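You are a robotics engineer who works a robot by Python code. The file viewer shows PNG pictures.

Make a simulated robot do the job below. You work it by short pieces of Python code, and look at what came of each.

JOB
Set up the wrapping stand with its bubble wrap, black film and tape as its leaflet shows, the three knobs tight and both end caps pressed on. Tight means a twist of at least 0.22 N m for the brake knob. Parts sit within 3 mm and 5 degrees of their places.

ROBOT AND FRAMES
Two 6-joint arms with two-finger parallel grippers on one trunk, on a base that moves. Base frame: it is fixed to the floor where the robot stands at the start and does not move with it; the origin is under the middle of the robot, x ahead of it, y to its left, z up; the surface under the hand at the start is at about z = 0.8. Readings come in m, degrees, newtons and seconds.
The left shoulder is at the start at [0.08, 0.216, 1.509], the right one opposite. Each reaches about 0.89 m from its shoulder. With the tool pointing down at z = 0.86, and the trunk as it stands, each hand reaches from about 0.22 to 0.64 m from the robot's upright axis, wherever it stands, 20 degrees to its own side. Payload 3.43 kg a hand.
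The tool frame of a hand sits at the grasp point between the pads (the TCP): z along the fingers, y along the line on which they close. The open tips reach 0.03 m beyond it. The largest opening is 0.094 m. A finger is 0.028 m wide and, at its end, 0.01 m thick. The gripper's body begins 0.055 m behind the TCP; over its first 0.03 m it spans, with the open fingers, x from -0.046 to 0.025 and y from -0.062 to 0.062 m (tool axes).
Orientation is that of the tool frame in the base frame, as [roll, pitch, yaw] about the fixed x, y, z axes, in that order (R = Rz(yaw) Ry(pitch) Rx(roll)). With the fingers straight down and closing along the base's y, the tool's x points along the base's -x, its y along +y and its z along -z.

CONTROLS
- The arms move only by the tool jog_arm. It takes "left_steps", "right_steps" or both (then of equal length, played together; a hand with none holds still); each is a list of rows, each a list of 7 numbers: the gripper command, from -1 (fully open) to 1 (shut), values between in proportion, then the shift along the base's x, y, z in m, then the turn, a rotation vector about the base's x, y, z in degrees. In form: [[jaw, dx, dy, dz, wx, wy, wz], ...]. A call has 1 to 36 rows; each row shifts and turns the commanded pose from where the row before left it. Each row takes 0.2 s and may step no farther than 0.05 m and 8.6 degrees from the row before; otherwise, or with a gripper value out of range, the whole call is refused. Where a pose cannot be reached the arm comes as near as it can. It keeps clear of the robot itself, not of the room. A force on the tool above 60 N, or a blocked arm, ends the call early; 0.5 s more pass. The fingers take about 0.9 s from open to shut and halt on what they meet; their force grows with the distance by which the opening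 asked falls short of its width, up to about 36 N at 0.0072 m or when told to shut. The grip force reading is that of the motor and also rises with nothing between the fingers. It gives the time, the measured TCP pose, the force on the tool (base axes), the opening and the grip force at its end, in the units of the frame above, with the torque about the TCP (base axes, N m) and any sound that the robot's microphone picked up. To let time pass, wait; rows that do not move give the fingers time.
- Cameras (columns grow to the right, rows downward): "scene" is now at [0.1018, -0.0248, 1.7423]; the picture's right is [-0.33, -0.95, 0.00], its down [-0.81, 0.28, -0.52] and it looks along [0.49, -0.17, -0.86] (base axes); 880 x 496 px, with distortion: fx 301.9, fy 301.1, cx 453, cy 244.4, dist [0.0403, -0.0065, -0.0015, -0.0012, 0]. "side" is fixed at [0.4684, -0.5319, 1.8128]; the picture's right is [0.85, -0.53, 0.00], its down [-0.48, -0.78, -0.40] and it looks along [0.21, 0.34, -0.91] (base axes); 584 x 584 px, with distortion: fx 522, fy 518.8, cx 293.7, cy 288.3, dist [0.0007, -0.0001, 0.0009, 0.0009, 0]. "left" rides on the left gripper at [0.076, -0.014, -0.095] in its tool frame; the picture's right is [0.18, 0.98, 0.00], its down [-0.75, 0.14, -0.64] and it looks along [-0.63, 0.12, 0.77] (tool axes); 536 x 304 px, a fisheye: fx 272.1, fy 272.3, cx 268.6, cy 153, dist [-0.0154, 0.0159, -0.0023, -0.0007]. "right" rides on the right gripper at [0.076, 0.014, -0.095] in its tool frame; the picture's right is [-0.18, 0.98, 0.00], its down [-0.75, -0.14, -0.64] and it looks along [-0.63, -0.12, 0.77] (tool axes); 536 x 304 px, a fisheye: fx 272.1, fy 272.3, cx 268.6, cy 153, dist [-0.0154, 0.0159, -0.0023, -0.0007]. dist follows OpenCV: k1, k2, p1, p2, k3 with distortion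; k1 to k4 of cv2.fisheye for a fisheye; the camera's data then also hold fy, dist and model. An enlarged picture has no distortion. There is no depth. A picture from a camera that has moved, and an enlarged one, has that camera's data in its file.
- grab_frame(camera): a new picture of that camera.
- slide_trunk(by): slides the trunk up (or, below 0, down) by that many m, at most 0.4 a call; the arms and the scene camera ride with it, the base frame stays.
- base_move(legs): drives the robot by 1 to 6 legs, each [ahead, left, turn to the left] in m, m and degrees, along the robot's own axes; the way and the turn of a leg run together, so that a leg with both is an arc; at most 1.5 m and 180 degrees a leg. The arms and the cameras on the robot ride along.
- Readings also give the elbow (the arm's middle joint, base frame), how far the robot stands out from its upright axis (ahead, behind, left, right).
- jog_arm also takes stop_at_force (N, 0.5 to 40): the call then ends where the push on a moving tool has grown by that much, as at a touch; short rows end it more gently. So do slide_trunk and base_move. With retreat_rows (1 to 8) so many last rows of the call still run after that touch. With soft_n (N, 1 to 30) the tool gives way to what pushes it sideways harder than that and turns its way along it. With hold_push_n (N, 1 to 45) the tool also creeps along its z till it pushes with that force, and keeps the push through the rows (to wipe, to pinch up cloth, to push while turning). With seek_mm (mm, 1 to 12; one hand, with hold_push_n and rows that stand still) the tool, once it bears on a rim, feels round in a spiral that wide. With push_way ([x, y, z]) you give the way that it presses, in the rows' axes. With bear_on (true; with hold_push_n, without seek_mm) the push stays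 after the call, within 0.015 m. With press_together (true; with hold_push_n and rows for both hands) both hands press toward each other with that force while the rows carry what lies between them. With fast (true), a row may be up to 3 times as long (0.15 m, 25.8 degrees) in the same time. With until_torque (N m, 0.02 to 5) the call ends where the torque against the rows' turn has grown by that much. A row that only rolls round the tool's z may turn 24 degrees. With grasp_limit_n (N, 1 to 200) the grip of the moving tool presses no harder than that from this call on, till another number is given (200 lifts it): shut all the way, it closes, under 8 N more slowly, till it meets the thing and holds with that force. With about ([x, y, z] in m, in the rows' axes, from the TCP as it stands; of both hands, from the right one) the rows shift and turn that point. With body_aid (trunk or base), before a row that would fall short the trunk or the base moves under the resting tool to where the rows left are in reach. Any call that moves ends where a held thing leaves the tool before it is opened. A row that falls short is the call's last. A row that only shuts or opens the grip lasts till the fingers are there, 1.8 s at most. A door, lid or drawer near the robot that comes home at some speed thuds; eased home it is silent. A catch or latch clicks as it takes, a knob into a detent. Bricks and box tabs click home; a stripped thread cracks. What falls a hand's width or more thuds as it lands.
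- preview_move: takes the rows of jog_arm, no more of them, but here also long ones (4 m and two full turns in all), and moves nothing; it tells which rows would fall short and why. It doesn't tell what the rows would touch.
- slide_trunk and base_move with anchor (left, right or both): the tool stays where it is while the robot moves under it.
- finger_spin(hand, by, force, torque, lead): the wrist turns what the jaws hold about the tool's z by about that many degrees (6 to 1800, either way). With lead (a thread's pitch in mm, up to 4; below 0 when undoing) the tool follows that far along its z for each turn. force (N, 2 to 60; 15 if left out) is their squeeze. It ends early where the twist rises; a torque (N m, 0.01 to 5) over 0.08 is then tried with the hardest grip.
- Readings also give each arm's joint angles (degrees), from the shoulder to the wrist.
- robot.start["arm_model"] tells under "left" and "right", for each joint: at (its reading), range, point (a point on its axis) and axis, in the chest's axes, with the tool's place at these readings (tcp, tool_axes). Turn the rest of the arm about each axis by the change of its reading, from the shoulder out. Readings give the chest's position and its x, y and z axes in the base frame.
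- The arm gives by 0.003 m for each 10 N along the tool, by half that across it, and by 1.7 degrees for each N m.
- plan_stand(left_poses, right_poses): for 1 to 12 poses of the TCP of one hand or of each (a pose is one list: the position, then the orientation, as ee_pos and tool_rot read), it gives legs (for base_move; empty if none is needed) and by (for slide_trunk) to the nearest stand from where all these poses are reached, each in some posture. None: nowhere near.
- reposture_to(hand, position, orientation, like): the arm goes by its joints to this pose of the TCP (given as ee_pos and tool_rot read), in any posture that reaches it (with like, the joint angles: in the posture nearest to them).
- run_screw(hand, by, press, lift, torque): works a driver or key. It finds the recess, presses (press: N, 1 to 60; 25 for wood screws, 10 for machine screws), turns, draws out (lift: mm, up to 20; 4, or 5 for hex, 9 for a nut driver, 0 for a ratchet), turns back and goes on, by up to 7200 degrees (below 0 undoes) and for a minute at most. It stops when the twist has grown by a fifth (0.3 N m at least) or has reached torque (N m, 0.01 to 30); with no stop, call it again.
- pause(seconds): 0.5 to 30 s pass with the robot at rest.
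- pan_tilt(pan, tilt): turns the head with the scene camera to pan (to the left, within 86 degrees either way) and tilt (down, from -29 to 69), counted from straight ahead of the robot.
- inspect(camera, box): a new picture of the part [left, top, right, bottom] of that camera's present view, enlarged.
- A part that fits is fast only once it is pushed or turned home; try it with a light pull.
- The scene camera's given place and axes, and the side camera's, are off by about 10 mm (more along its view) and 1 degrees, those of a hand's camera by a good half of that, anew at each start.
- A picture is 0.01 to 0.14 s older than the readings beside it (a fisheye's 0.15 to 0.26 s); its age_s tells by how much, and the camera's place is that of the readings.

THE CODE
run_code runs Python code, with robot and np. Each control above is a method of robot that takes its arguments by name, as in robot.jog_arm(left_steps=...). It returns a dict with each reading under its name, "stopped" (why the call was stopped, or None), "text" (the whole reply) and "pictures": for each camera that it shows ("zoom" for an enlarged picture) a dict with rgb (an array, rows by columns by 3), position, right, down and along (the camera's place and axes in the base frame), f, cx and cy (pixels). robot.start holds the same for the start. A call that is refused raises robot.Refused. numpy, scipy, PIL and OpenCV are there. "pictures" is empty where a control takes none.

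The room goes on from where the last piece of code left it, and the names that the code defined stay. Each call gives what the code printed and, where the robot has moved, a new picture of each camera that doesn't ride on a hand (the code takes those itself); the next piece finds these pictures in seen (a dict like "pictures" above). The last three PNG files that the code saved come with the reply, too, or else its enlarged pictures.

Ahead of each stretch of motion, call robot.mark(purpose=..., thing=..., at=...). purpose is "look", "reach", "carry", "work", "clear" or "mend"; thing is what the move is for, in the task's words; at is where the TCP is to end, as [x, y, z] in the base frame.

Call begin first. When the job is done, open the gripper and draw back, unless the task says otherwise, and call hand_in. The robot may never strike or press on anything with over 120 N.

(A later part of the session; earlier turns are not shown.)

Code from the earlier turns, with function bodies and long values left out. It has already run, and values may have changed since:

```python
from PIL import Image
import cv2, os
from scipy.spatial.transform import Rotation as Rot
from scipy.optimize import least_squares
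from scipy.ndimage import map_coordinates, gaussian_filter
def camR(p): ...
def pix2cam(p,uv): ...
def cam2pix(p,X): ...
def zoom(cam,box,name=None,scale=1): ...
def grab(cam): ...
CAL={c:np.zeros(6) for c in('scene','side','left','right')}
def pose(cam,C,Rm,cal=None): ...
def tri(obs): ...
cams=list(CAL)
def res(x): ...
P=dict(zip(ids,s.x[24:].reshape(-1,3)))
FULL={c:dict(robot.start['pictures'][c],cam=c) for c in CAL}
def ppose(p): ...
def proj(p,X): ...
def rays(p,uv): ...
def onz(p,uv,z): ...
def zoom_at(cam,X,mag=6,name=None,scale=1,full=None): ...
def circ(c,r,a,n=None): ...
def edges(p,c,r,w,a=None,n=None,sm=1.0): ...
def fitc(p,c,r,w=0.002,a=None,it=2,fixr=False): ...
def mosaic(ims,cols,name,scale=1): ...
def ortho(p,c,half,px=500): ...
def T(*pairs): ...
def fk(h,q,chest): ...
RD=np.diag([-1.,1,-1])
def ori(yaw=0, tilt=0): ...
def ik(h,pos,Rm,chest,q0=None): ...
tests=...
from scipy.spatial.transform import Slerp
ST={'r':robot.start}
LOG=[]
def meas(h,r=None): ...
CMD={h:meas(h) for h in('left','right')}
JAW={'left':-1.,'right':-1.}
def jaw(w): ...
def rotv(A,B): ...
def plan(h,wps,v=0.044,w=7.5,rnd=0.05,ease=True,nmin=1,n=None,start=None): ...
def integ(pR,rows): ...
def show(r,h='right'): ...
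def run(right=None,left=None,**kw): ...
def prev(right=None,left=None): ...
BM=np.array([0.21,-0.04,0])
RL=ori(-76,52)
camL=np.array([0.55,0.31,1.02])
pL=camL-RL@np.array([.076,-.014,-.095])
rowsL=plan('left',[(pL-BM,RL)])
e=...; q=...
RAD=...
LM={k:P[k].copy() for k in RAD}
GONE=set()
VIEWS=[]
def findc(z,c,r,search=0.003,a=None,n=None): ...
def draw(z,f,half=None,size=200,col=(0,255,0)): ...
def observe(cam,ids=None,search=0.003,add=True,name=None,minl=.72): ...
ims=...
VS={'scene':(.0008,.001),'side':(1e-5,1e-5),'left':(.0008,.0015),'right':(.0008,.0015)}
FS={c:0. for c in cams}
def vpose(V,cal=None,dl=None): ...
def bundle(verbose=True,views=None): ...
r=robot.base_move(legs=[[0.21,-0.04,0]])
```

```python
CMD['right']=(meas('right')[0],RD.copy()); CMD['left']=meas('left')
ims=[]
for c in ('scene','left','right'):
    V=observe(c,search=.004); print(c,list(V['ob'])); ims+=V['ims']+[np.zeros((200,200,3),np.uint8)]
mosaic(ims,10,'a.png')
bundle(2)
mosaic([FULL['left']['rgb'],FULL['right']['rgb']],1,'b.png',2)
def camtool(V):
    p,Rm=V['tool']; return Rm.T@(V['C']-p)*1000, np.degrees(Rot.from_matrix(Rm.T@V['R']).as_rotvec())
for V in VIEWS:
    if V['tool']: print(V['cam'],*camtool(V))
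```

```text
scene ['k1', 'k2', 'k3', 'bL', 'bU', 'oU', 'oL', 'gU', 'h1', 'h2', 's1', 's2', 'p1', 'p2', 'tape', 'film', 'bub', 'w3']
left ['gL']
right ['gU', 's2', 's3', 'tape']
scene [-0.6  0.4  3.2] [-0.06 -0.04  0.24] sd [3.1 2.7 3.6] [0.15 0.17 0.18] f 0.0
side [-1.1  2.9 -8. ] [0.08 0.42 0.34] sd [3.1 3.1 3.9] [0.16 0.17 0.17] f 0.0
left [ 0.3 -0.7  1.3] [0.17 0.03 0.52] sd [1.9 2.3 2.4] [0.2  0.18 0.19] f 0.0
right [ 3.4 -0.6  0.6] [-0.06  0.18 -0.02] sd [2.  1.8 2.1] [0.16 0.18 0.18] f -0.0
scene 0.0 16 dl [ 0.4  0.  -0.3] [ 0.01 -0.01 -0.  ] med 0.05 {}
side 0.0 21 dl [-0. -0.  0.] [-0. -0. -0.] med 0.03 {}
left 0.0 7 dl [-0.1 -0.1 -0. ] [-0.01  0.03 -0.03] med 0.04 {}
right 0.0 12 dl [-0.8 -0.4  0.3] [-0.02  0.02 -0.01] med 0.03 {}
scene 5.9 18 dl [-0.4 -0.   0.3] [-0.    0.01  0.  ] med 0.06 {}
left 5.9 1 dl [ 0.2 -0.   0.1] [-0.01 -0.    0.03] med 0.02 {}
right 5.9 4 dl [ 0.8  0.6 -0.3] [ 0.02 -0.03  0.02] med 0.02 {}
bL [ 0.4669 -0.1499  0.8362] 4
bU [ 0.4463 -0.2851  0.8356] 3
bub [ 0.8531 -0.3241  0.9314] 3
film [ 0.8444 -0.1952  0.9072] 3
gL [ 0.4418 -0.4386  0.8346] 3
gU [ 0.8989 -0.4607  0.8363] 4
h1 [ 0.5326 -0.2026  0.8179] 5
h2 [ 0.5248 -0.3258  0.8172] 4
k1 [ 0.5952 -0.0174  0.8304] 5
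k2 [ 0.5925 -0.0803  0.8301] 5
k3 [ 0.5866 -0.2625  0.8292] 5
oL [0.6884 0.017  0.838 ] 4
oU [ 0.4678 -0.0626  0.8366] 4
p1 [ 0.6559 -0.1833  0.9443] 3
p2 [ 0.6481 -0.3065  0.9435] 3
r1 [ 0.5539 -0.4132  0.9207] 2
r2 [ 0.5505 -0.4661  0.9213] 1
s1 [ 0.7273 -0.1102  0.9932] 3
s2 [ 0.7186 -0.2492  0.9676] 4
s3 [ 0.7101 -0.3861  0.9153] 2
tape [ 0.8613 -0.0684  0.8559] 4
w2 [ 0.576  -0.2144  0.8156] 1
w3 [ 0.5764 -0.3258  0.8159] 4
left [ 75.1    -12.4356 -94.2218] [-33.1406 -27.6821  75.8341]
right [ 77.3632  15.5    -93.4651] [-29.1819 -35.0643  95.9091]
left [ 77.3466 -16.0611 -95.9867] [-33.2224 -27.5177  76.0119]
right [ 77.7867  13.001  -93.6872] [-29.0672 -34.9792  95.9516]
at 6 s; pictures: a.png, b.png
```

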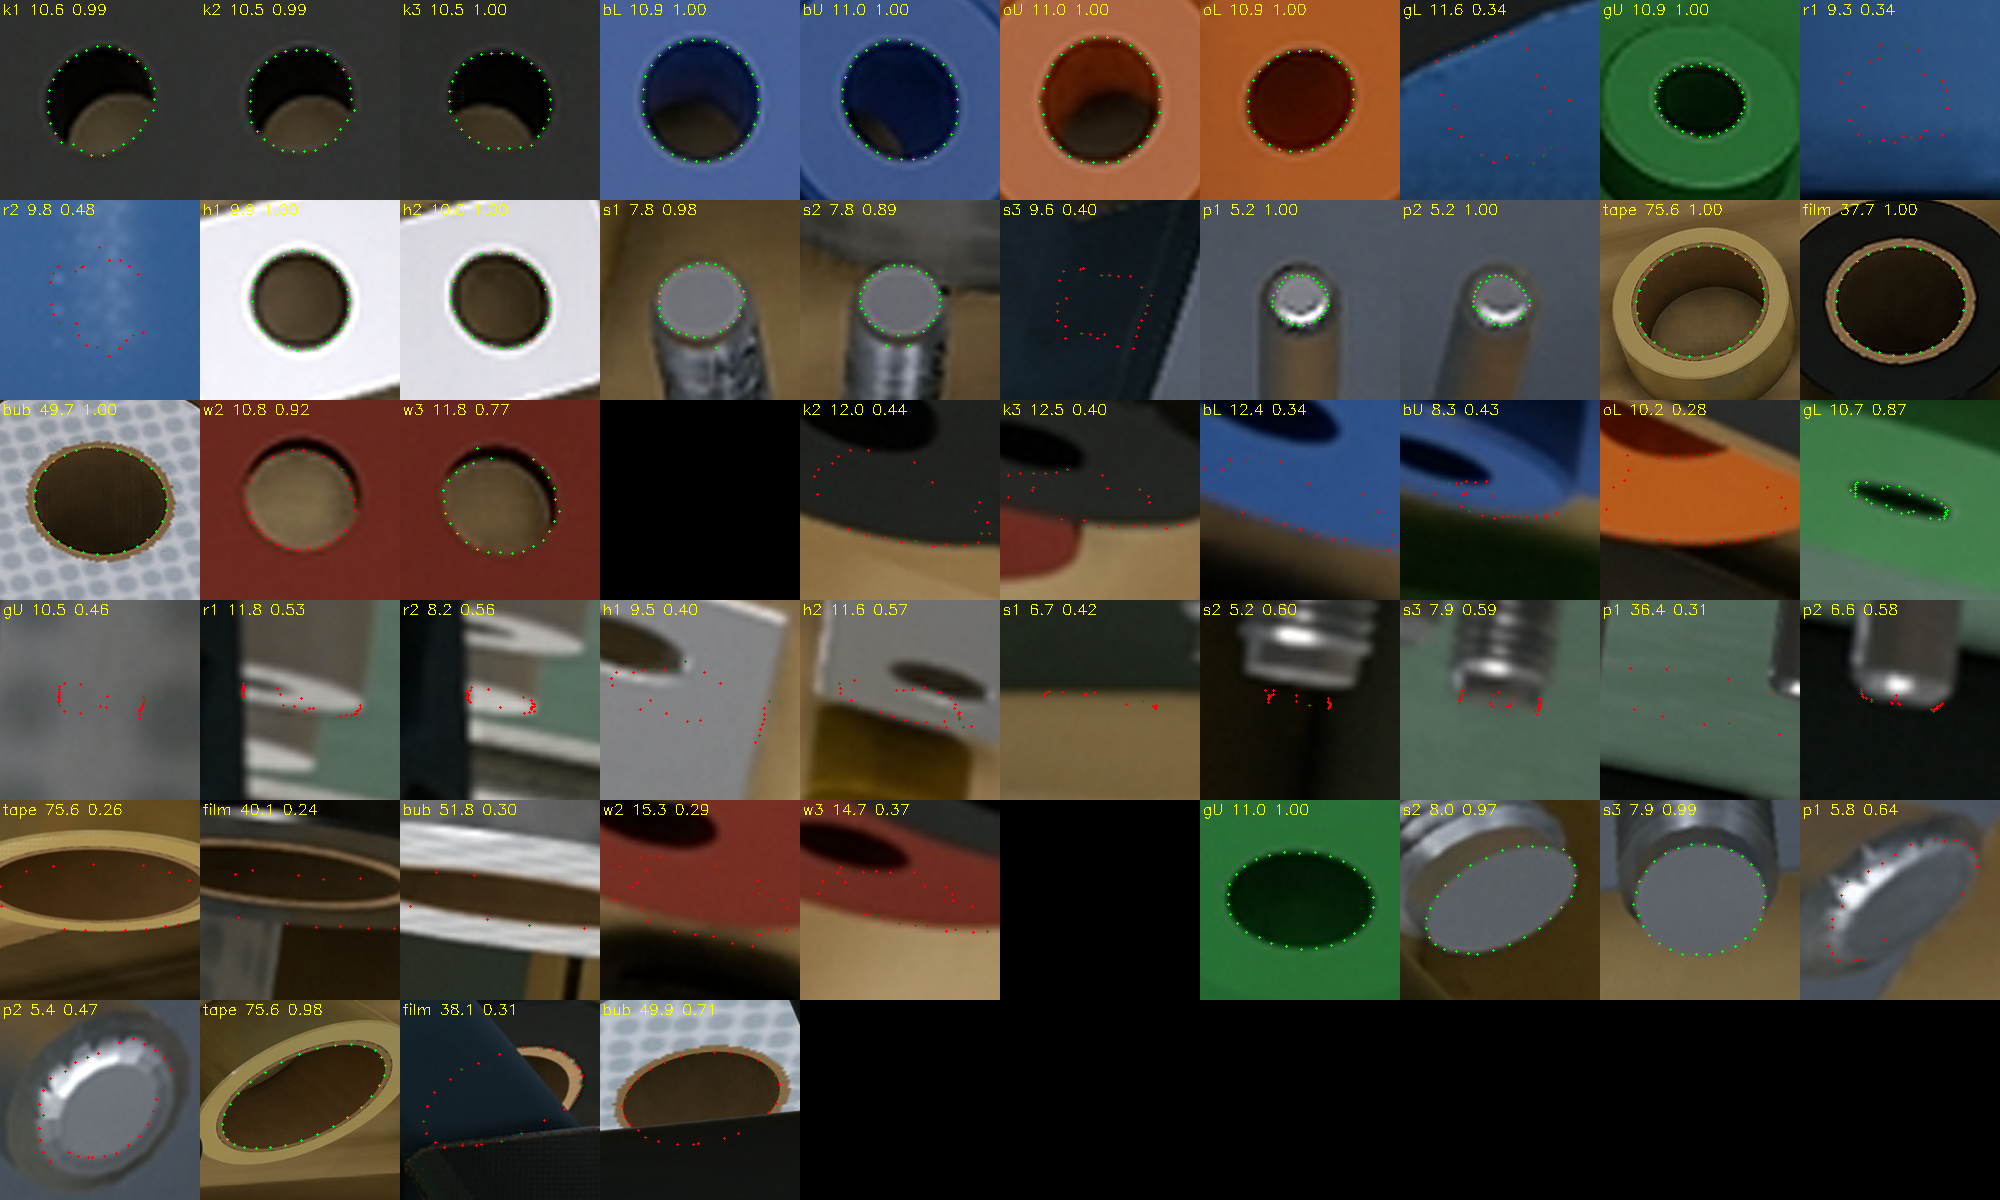

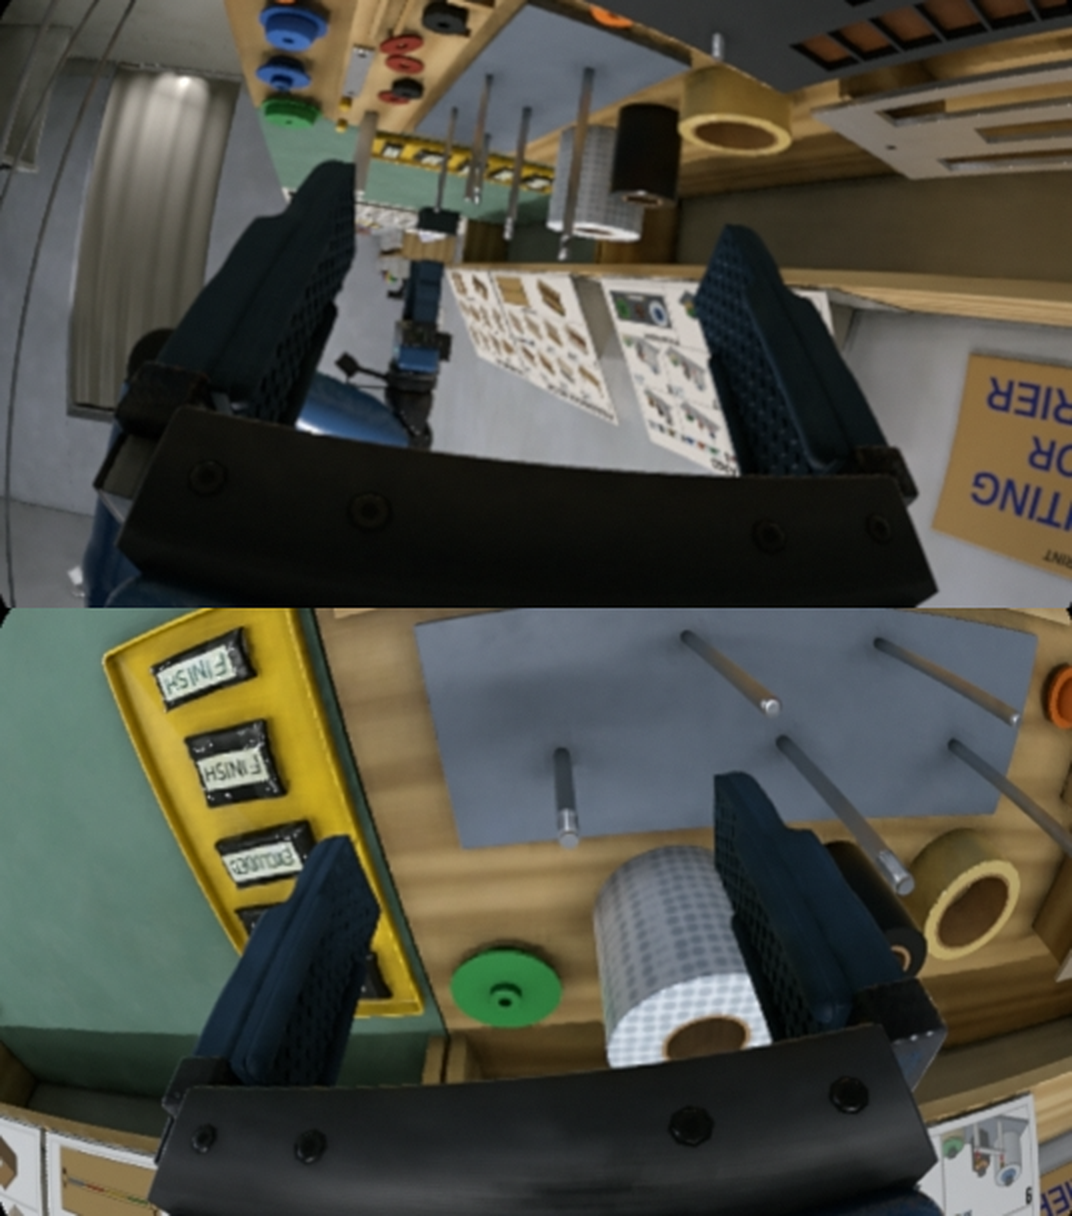

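```python
def findc(z,c,r,search=0.003,a=None,n=None):
    c=np.array(c,float); key='_s1'
    if key not in z: z[key]=[gaussian_filter(z['rgb'][...,k].astype(float),1) for k in range(3)]
    aa=a if a is not None else np.linspace(0,2*np.pi,48,endpoint=False)
    u0=proj(z,c)[0]; Jx=(proj(z,c+[.001,0,0])[0]-u0)*1000; Jy=(proj(z,c+[0,.001,0])[0]-u0)*1000
    pxm=np.sqrt(abs(Jx[0]*Jy[1]-Jx[1]*Jy[0])); dr=max(1.5/pxm,0.00025); C,Rm=ppose(z)
    if search>0:
        A=proj(z,circ(c,r-dr,aa,n));B=proj(z,circ(c,r+dr,aa,n)); sp=search*z['f']/((c-C)@Rm[:,2]); g=np.arange(-sp,sp+1e-9,max(1,sp/35)); D=np.stack(np.meshgrid(g,g),-1).reshape(-1,2)
        f=lambda Q:np.stack([map_coordinates(im,[Q[None,:,1]+D[:,1:],Q[None,:,0]+D[:,:1]],order=1,mode='nearest') for im in z[key]],-1)
        sc=np.sqrt(np.linalg.norm(f(A)-f(B),axis=-1)).mean(1); _,d=rays(z,u0+D[sc.argmax()]); c=C+d[0]*np.linalg.norm(c-C)
    rr=r; aa=a if a is not None else np.linspace(0,2*np.pi,90,endpoint=False)
    for it in range(2):
        e,g=edges(z,c,rr,max(3/pxm,0.0005),aa,n)
        if len(e)<10: return None
        C,d=rays(z,e); nn=np.array([0,0,1.]) if n is None else np.array(n); X=C+d*(((c-C)@nn)/(d@nn))[:,None]
        def ff(x):
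            cc=np.array([x[0],x[1],c[2]-((x[0]-c[0])*nn[0]+(x[1]-c[1])*nn[1])/nn[2]]); return (np.linalg.norm(X-cc,axis=1)-x[2])*pxm
        s=least_squares(ff,[c[0],c[1],rr],loss='cauchy',f_scale=.4,x_scale=.001); c=np.array([s.x[0],s.x[1],c[2]-((s.x[0]-c[0])*nn[0]+(s.x[1]-c[1])*nn[1])/nn[2]]);rr=s.x[2]
    inl=(np.abs(s.fun)<.7).sum()/len(aa)
    return dict(c=c,r=rr,inl=inl,e=e,pxm=pxm,uv=proj(z,c)[0])
VS={'scene':(.001,.0012),'side':(1e-5,1e-5),'left':(.001,.0012),'right':(.001,.0012)}
VIEWS=[V for V in VIEWS if not(V['cam']=='left' and V['t']>1)]
V=observe('left',['k2','k3','bL','bU','oL','gL','h1','h2','tape','film','w2','w3'],search=.006,name='a.png'); print(list(V['ob']))
bundle(2)
def planeview(p,o,u,v,hu,hv,ppm=4000,grid=.01):
    gu=np.arange(-hu,hu,1/ppm);gv=np.arange(-hv,hv,1/ppm); X=o+gu[None,:,None]*u+gv[:,None,None]*v
    uv=proj(p,X.reshape(-1,3)).reshape(len(gv),len(gu),2).astype(np.float32); im=cv2.remap(p['rgb'],uv[...,0],uv[...,1],cv2.INTER_CUBIC)
    im=(255*(im/255.)**.6).astype(np.uint8)
    if grid:
        for a in np.arange(-int(hu/grid),int(hu/grid)+1):
            for b in np.arange(-int(hv/grid),int(hv/grid)+1):
                cv2.circle(im,(int(round((a*grid+hu)*ppm)),int(round((b*grid+hv)*ppm))),3 if a==b==0 else 1,(255,0,0) if a%5==0 or b%5==0 else (255,255,0),-1)
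    return im
pr=meas('right')[0]
zl=zoom('left',[160,120,250,210]); zs=zoom_at('scene',pr+[0,.05,.03]); zd=zoom_at('side',pr+[0,-.05,.03])
ex,ey,ez=np.eye(3)
mosaic([planeview(zl,pr+[0,.055,0.05],ex,-ez,.11,.1),planeview(zl,pr+[0,0,0.05],ex,-ez,.11,.1)],2,'b.png')
zr=zoom('right',[300,60,480,240]); zr2=zoom('right',[70,90,230,250])
mosaic([planeview(zr,pr+[0,.047,0.01],ex,-ez,.03,.05,8000),planeview(zr2,pr+[0,-.047,0.01],ex,-ez,.03,.05,8000),planeview(zr,pr+[-.014,.06,0.01],-ey,-ez,.03,.05,8000),planeview(zs,pr+[-.014,.06,0.01],-ey,-ez,.03,.05,8000)],4,'c.png')
```

```text
['k2', 'k3', 'bL', 'bU', 'gL', 'film', 'w2', 'w3']
scene [-4.4  2.3  4.1] [-0.02  0.13 -0.01] sd [2.6 2.4 3.8] [0.13 0.15 0.13] f 0.0
side [-1.8 -1.3 -6.7] [-0.18  0.49  0.18] sd [3.  2.6 4.2] [0.12 0.16 0.11] f 0.0
left [ 1.8 -0.2  5.2] [ 0.56 -0.02  0.34] sd [1.5 2.  1.7] [0.12 0.16 0.11] f -0.0
right [ 4.4 -1.3  2.9] [-0.05  0.04 -0.3 ] sd [2.  1.8 1.8] [0.13 0.15 0.12] f -0.0
scene 0.0 16 dl [ 0.2 -0.  -0.3] [ 0.   -0.   -0.01] med 0.04 {}
side 0.0 21 dl [-0.  0.  0.] [-0. -0. -0.] med 0.03 {}
left 0.0 7 dl [-0.6 -0.3 -0.2] [-0.01  0.01 -0.02] med 0.04 {}
right 0.0 12 dl [-1.1 -0.5  0.3] [-0.03  0.02 -0.  ] med 0.03 {}
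scene 5.9 18 dl [-0.2  0.1  0.3] [-0.  0.  0.] med 0.05 {}
right 5.9 4 dl [ 1.2  0.9 -0.4] [ 0.02 -0.02  0.01] med 0.03 {}
left 5.9 8 dl [ 0.6 -0.2  0.6] [0.   0.   0.01] med 0.04 {}
bL [ 0.4673 -0.1499  0.832 ] 5
bU [ 0.4469 -0.2855  0.8321] 4
bub [ 0.855  -0.3232  0.9281] 3
film [ 0.8459 -0.1941  0.9032] 4
gL [ 0.4427 -0.4394  0.8322] 3
gU [ 0.9012 -0.4606  0.8332] 4
h1 [ 0.5332 -0.2026  0.814 ] 5
h2 [ 0.5256 -0.3262  0.8139] 4
k1 [ 0.5956 -0.0167  0.8255] 5
k2 [ 0.593  -0.0798  0.8255] 6
k3 [ 0.5875 -0.2625  0.8255] 6
oL [0.689  0.0181 0.8327] 4
oU [ 0.4679 -0.0623  0.832 ] 4
p1 [ 0.6569 -0.1824  0.9406] 3
p2 [ 0.6494 -0.3059  0.9404] 3
r1 [ 0.555  -0.4133  0.9182] 2
r2 [ 0.5516 -0.4664  0.9213] 1
s1 [ 0.7284 -0.1087  0.9892] 3
s2 [ 0.7199 -0.2482  0.9643] 4
s3 [ 0.7117 -0.3858  0.9124] 2
tape [ 0.8627 -0.0671  0.851 ] 4
w2 [ 0.5765 -0.214   0.8124] 2
w3 [ 0.5775 -0.3261  0.8125] 5
at 6 s; pictures: a.png, b.png, c.png
```

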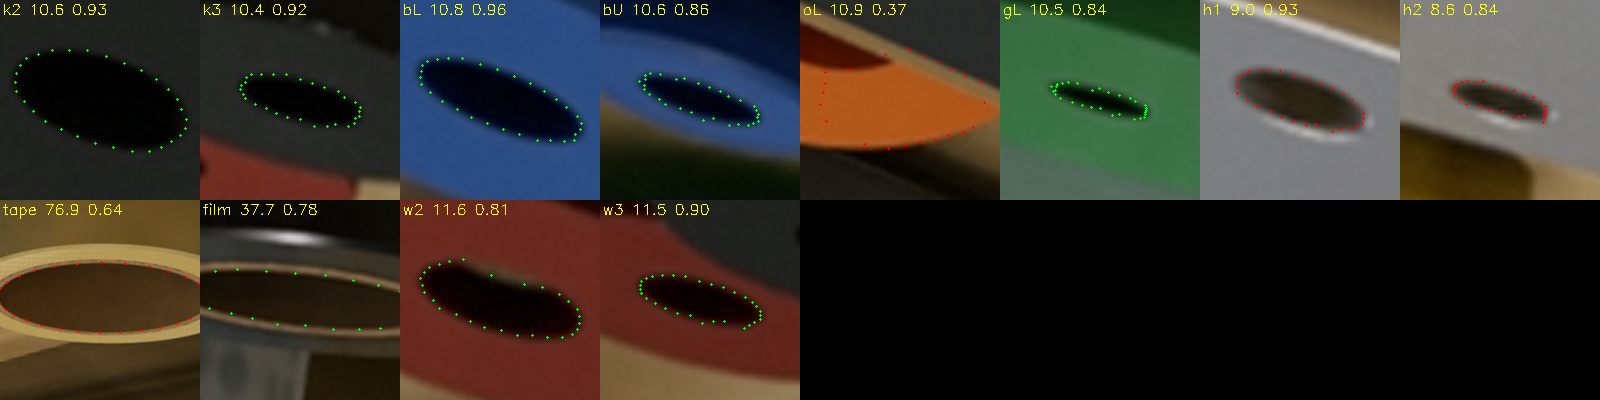

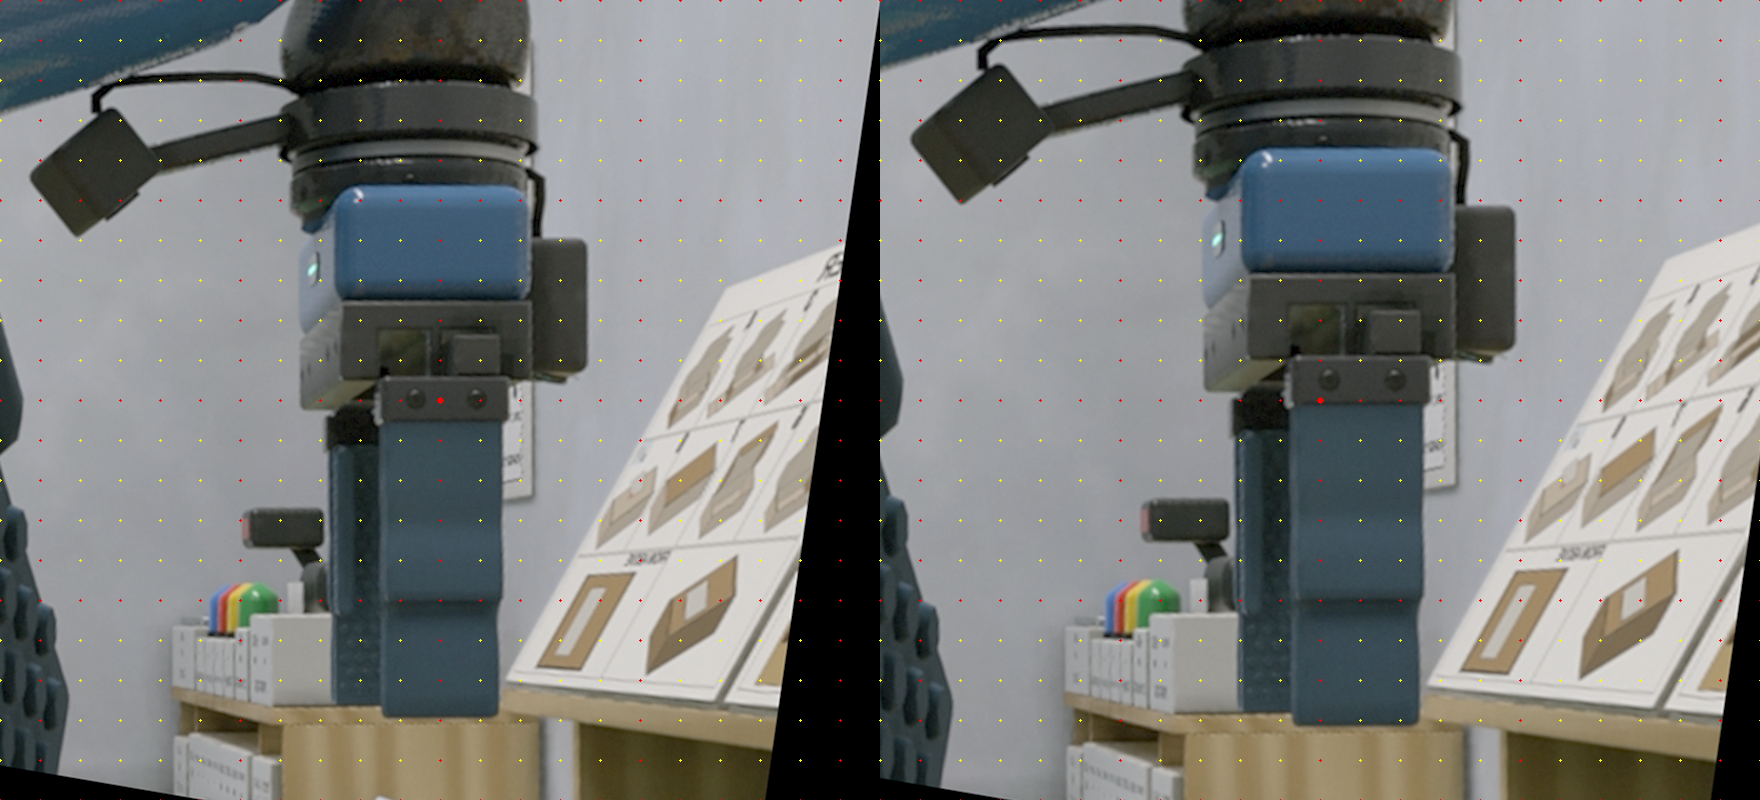

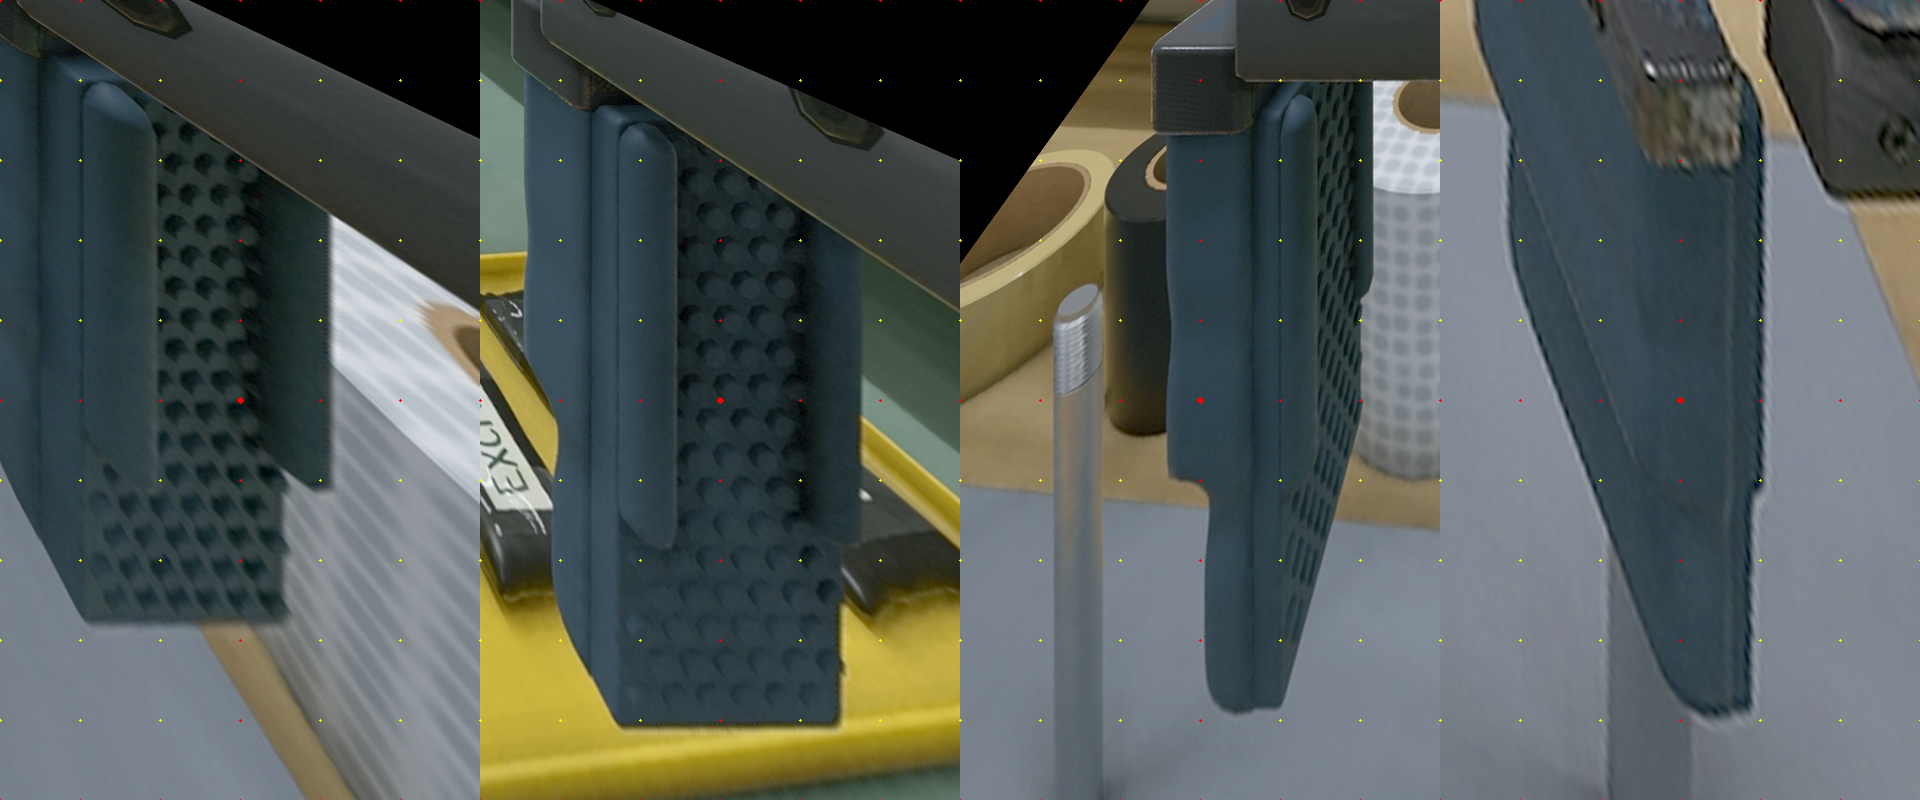

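```python
def boxpts(x0,x1,y0,y1,z0,z1,s=.005):
    g=[np.linspace(a,b,max(2,int(np.ceil((b-a)/s))+1)) for a,b in((x0,x1),(y0,y1),(z0,z1))]; X=np.stack(np.meshgrid(*g,indexing='ij'),-1)
    m=np.ones(X.shape[:3],bool); m[1:-1,1:-1,1:-1]=False; return X[m]
def cylpts(r,z0,z1,s=.006):
    a=np.linspace(0,2*np.pi,max(8,int(2*np.pi*r/s)),endpoint=False); return np.array([[r*np.cos(t),r*np.sin(t),z] for z in np.linspace(z0,z1,max(2,int((z1-z0)/s)+1)) for t in a])
sph=np.random.RandomState(0).randn(250,3); sph/=np.linalg.norm(sph,axis=1)[:,None]
BODY=np.vstack([boxpts(-.025,.025,-.053,.053,-.104,-.055),boxpts(-.046,-.025,-.03,.03,-.095,-.055),cylpts(.035,-.17,-.104,.01),sph*.05+[0,0,-.205],sph[:120]*.021+[.087,.015,-.106],boxpts(.03,.08,-.005,.02,-.125,-.105,.01)])
def fingers(w):
    f=np.vstack([boxpts(-.014,.014,w/2,w/2+.0115,0,.03,.004),boxpts(-.015,.015,w/2,w/2+.017,-.055,0)]); return np.vstack([f,f*[1,-1,1]])
ZT=.800; ZP=.8155; ZTR=.809
OB={}
def setob(k,c,r,z0,z1): OB.setdefault(k,[]).append((np.array(c[:2],float),r,z0,z1))
for k in('s1','s2','s3'): setob(k,LM[k],.005,ZT,LM[k][2])
for k in('p1','p2'): setob(k,LM[k],.004,ZT,LM[k][2])
for k in('r1','r2'): setob(k,LM[k],.011,ZT,.919)
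for k in('k1','k2','k3'): setob(k,LM[k],.018,ZT,.8255)
for k,r in dict(bL=.032,bU=.032,oL=.026,oU=.026,gL=.045,gU=.045).items(): setob(k,LM[k],r,ZT,.8325)
for k,r in dict(tape=.052,film=.0375,bub=.06).items(): setob(k,LM[k],r,ZT,LM[k][2])
for k in('c1','c2'): setob(k,P[k]+[0,.002,0],.007,ZT,.824)
TH=np.radians(-3.42); UX=np.array([np.cos(TH),np.sin(TH),0]); UY=np.array([-np.sin(TH),np.cos(TH),0])
BX={'shelf':(np.array([.926,-.529,0]),(0,.25),(-1,.95),(.955,.978)),'leaflet':(np.array([.935,-.446,0]),(0.0,.2),(0,.42),(.978,1.03)),'leaflet2':(np.array([.935,-.446,0]),(0.03,.2),(0,.42),(1.03,1.25)),'jig':(np.array([.64,.06,0]),(0,.32),(0,.3),(.8,.88)),'lefthand':(np.array([.5,.15,0]),(0,.17),(0,.2),(.96,1.2))}
def clear(rows,h='right',held=None,skip=(),start=None,w0=None,top=4):
    ps=[start or CMD[h]]+integ(start or CMD[h],rows); res={}; wprev=w0 if w0 is not None else ST['r'][h+'_grip_width']
    for i,r in enumerate(rows):
        wt=(1-r[0])*.047
        if held is not None or w0 is not None: wt=wprev
        wn=wprev+np.clip(wt-wprev,-.018,.018) if i>1 else wprev
        G=np.vstack([BODY,fingers(wn)]+([held] if held is not None else [])); wprev=wn
        for t in(.33,.67,1):
            p=ps[i][0]*(1-t)+ps[i+1][0]*t; Rm=Rot.from_rotvec(np.radians(r[4:7])*t).as_matrix()@ps[i][1]; X=G@Rm.T+p
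            for k,cs in OB.items():
                if k in skip: continue
                for c,rad,z0,z1 in cs:
                    a=np.hypot(X[:,0]-c[0],X[:,1]-c[1])-rad; b=np.maximum(X[:,2]-z1,z0-X[:,2]); d=(np.hypot(np.maximum(a,0),np.maximum(b,0))+np.minimum(np.maximum(a,b),0)).min()
                    if d<res.get(k,(9,))[0]: res[k]=(d,i)
            for k,(o,a,b,c) in BX.items():
                if k in skip: continue
                Q=np.column_stack([(X-o)@UX,(X-o)@UY,X[:,2]]); e=np.maximum(np.array([a[0],b[0],c[0]])-Q,Q-np.array([a[1],b[1],c[1]])); d=(np.linalg.norm(np.maximum(e,0),axis=1)+np.minimum(e.max(1),0)).min()
                if d<res.get(k,(9,))[0]: res[k]=(d,i)
    o=sorted(res.items(),key=lambda kv:kv[1][0]); print(len(rows),'rows; clearance mm:',[(k,round(d*1000),i) for k,(d,i) in o[:top]]); return o[0][1][0]
def ok(rows,minc=.004,**kw):
    c=clear(rows,**kw); t=prev(right=rows); return c>=minc and 'every row is in reach' in t
w3=LM['w3']
rows=plan('right',[([w3[0],w3[1],1.0],RD,jaw(.052)),([w3[0],w3[1],.88],RD)],rnd=.04)
if ok(rows):
    robot.mark(purpose='reach',thing='washer',at=[w3[0],w3[1],.84])
    run(rows)
    V=observe('right',name='a.png'); print(list(V['ob'])); bundle()
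    zl=zoom_at('left',w3+[0,0,.03]); zr=zoom('right',[170,0,370,200])
    mosaic([zr['rgb'],zl['rgb'][::-1,::-1],FULL['right']['rgb']],3,'b.png')
```

```text
7 rows; clearance mm: [('p2', 22, 6), ('k3', 26, 6), ('r1', 28, 6), ('c1', 45, 6)]
preview: every row is in reach
t=7.8 right pos=[ 0.5788 -0.327   0.8795] err=[ 1.3434 -0.9137 -0.5   ] rerr=[-0.1 -0.1 -0.1] F=[0.8, -0.4, -0.1] T=[-0.04, 0.0, 0.0] w=0.0517 g=0.1 chestz=1.5085 stop=None
    ["right joints allow a turn about the tool's z of: [180.0, -150.0]"]
['k3', 'r1', 'w2', 'w3']
scene [-4.2  2.7  3.8] [-0.01  0.15 -0.01] sd [2.6 2.4 3.5] [0.13 0.15 0.13] f 0.0
side [-1.8 -1.  -7.3] [-0.2   0.5   0.18] sd [2.9 2.6 3.9] [0.12 0.15 0.11] f 0.0
left [ 1.7 -0.7  5.2] [ 0.55 -0.03  0.33] sd [1.4 2.  1.6] [0.12 0.16 0.11] f -0.0
right [ 4.1 -1.8  2.7] [-0.06  0.02 -0.3 ] sd [1.9 1.7 1.7] [0.13 0.15 0.12] f -0.0
scene 0.0 16 dl [ 0.1 -0.  -0.3] [ 0.   -0.   -0.01] med 0.05 {}
side 0.0 21 dl [-0.  0.  0.] [-0. -0. -0.] med 0.03 {}
left 0.0 7 dl [-0.5 -0.4 -0.3] [-0.01  0.01 -0.02] med 0.05 {}
right 0.0 12 dl [-1.  -0.8  0.1] [-0.03  0.03  0.  ] med 0.03 {}
scene 5.9 18 dl [-0.1  0.1  0.3] [-0.  0.  0.] med 0.05 {}
right 5.9 4 dl [ 1.5  0.7 -0.6] [ 0.01 -0.02  0.01] med 0.03 {}
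left 5.9 8 dl [ 0.6 -0.1  0.5] [0.   0.   0.01] med 0.04 {}
right 7.8 4 dl [-0.3  0.5  0.3] [ 0.01 -0.   -0.  ] med 0.02 {}
at 8 s; pictures: scene, side, a.png, b.png
```

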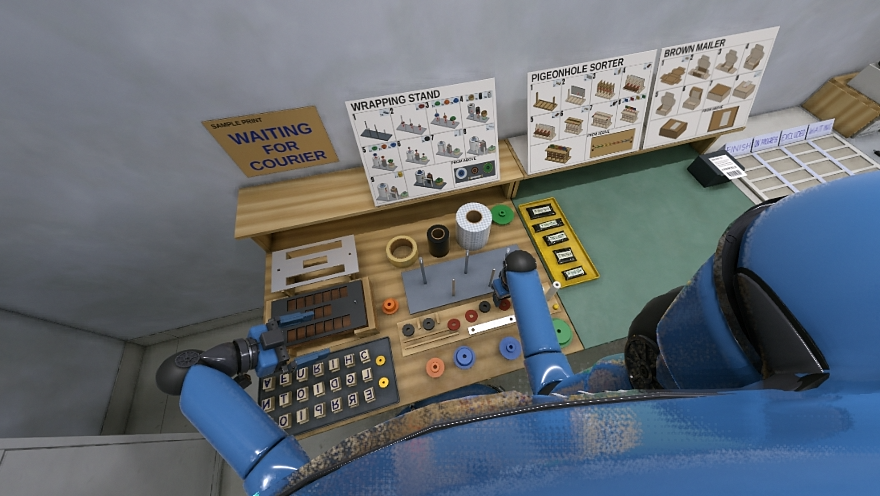

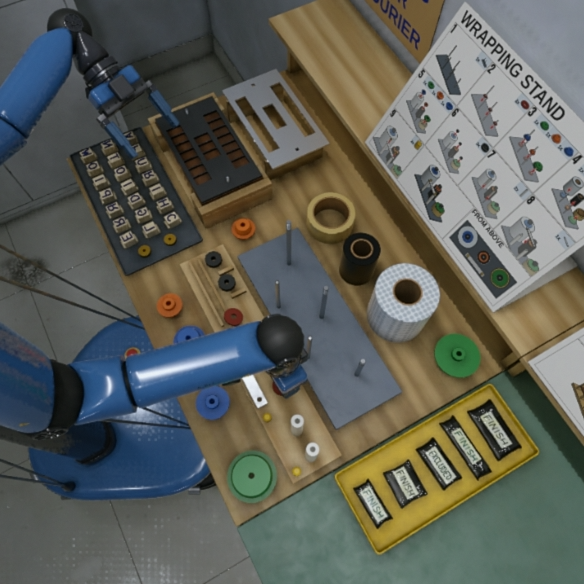

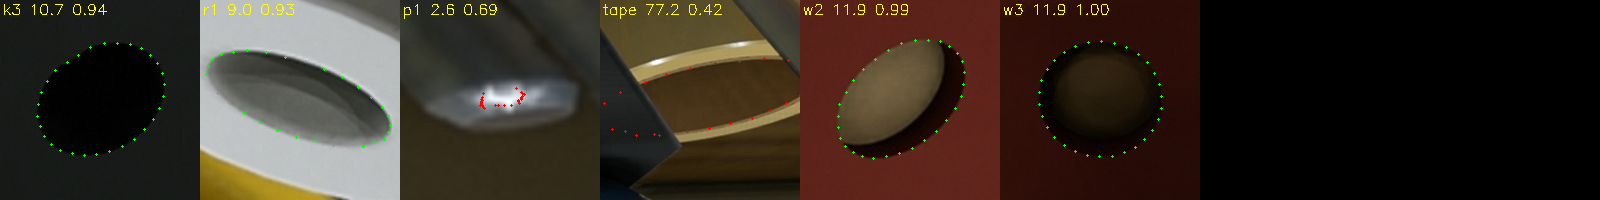

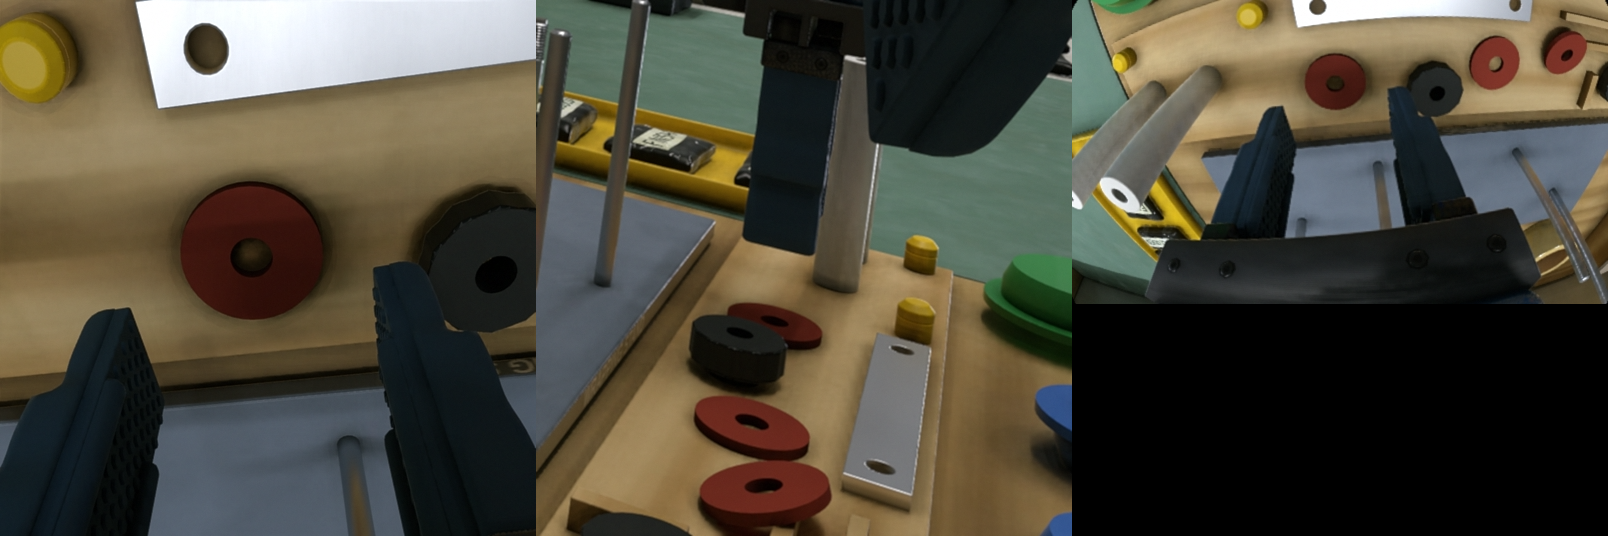

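```python
POSE={c:None for c in cams}
def ppose(p): return p['pose'] if p.get('pose') is not None else pose(p['cam'],np.array(p['position']),camR(p))
_zoom=zoom;_grab=grab
def zoom(cam,box,name=None,scale=1):
    z=_zoom(cam,box,name,scale); z['pose']=POSE[cam]; return z
def grab(cam):
    z=_grab(cam); z['pose']=POSE[cam]; FULL[cam]=z; return z
def setposes():
    for c in('left','scene'):
        V=[V for V in VIEWS if V['cam']==c][-1]; POSE[c]=vpose(V); grab(c)
setposes()
T0=np.array([.076,.014,-.095]); R0=Rot.from_matrix([V['tool'][1].T@V['R'] for V in VIEWS if V['cam']=='right']).mean().as_matrix()
def handeye(): return pose('right',T0,R0)
def toolfrom(C,Rc):
    t,Rr=handeye(); Rt=Rc@Rr.T; return C-Rt@t,Rt
def camfrom(p,Rt):
    t,Rr=handeye(); return p+Rt@t,Rt@Rr
for V in VIEWS:
    if V['cam']=='right':
        p,Rt=toolfrom(*vpose(V)); print(V['t'],'vis',p,'read-vis',(V['tool'][0]-p)*1000,'cmd-vis',(V['cmd'][0]-p)*1000,rotv(RD,Rt).round(2),camtool(V)[0])
def rel(z):
    q=dict(z); q['pose']=camfrom(np.zeros(3),RD); return q
w=ST['r']['right_grip_width']
za=rel(zoom('right',[290,75,360,145])); zb=rel(zoom('right',[180,95,250,165]))
mosaic([planeview(za,np.array([0,w/2+.0015,-.02]),ex,-ez,.025,.02,12000,.005),planeview(zb,np.array([0,-w/2-.0015,-.02]),ex,-ez,.025,.02,12000,.005),za['rgb'],zb['rgb']],2,'a.png')
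p,Rt=toolfrom(*vpose(VIEWS[-1]))
zl=zoom_at('left',w3+[0,0,.03]); zs=zoom_at('scene',w3+[0,0,.03])
mosaic([planeview(zl,p+[0,w/2+.008,-.03],ex,-ez,.04,.04,8000),planeview(zl,LM['w2'],ex,-ez,.04,.04,8000,.004),planeview(zs,p+[-.014,0,-.03],-ey,-ez,.05,.04,8000)],3,'b.png')
```

```text
0.0 vis [ 0.4446 -0.3538  1.0216] read-vis [ 2.149  -0.6662  1.2687] cmd-vis [ 2.149  -0.6662  1.2687] [-0.03 -0.02  0.01] [ 77.3632  15.5    -93.4651]
5.9 vis [ 0.658  -0.3944  1.0221] read-vis [0.191  0.3186 1.8139] cmd-vis [0.191  0.3186 1.8139] [-0.08  0.05 -0.11] [ 77.7867  13.001  -93.6872]
7.8 vis [ 0.5777 -0.3269  0.8803] read-vis [ 1.0692 -0.0681 -0.8142] cmd-vis [-0.2742  0.8456 -0.3142] [-0.1   0.07 -0.09] [ 76.4572  13.5992 -95.7575]
at 8 s; pictures: a.png
```

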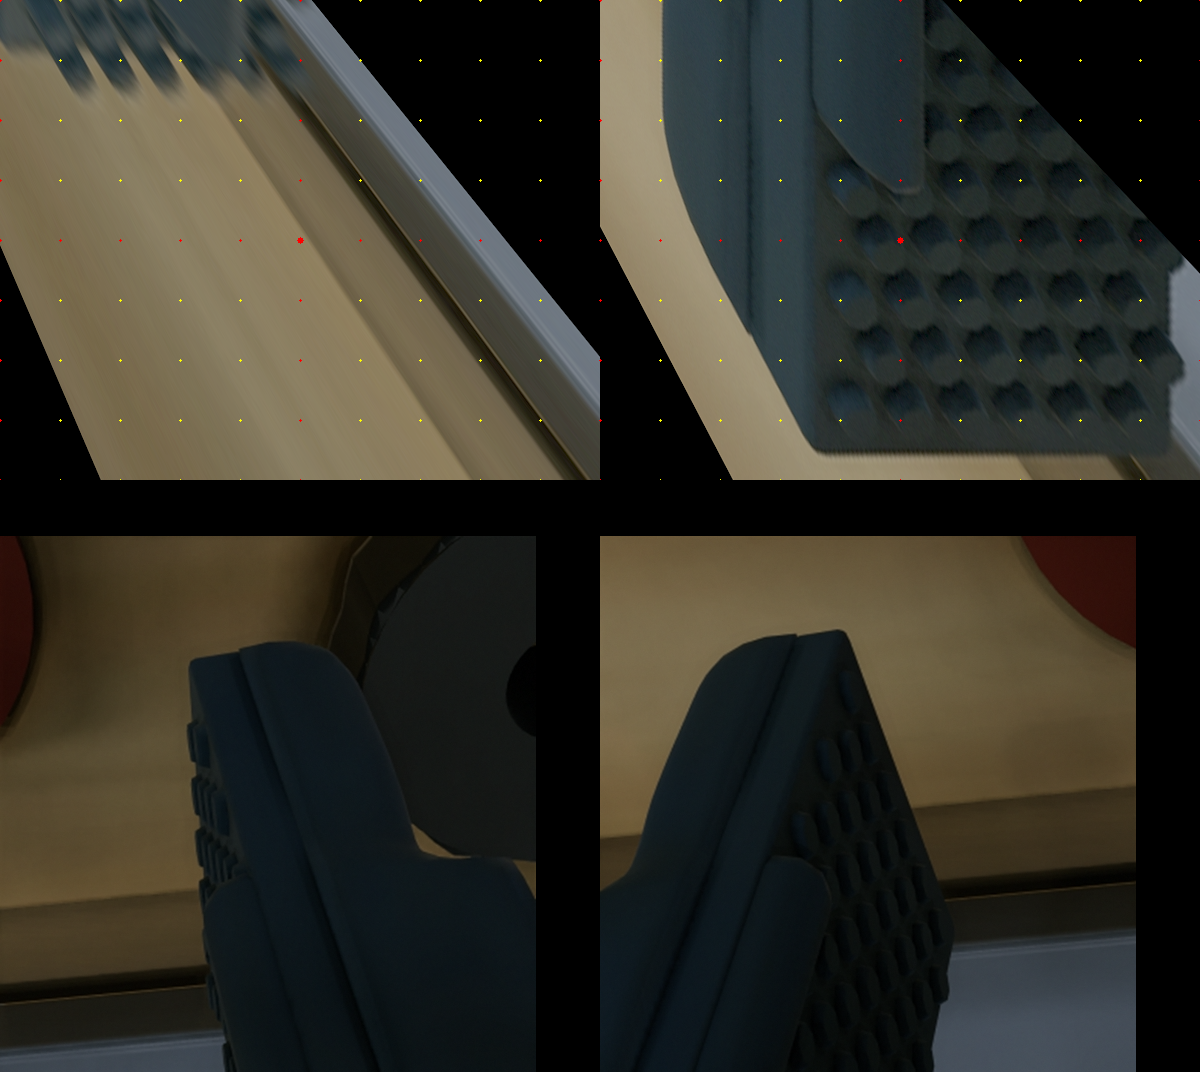

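```python
A=onz(za,[(189,122)],-.03)[0];B=onz(zb,[(246,93)],-.03)[0]; print(A,B,(A+B)/2,A-B,w, handeye()[0])
print(os.listdir('.')[-10:])
Image.open('b.png').save('d.png')
```

```text
[-0.0115  0.03   -0.03  ] [-0.0113 -0.0245 -0.03  ] [-0.0114  0.0027 -0.03  ] [-0.0002  0.0545  0.    ] 0.0517 [ 0.0749  0.018  -0.0918]
['.link', 'leaf.png', '.new', 'a.png', '.mark', 'c.png', '.shown', 'printed.txt', 'pics', 'b.png']
at 8 s; pictures: none, as the robot has not moved
```

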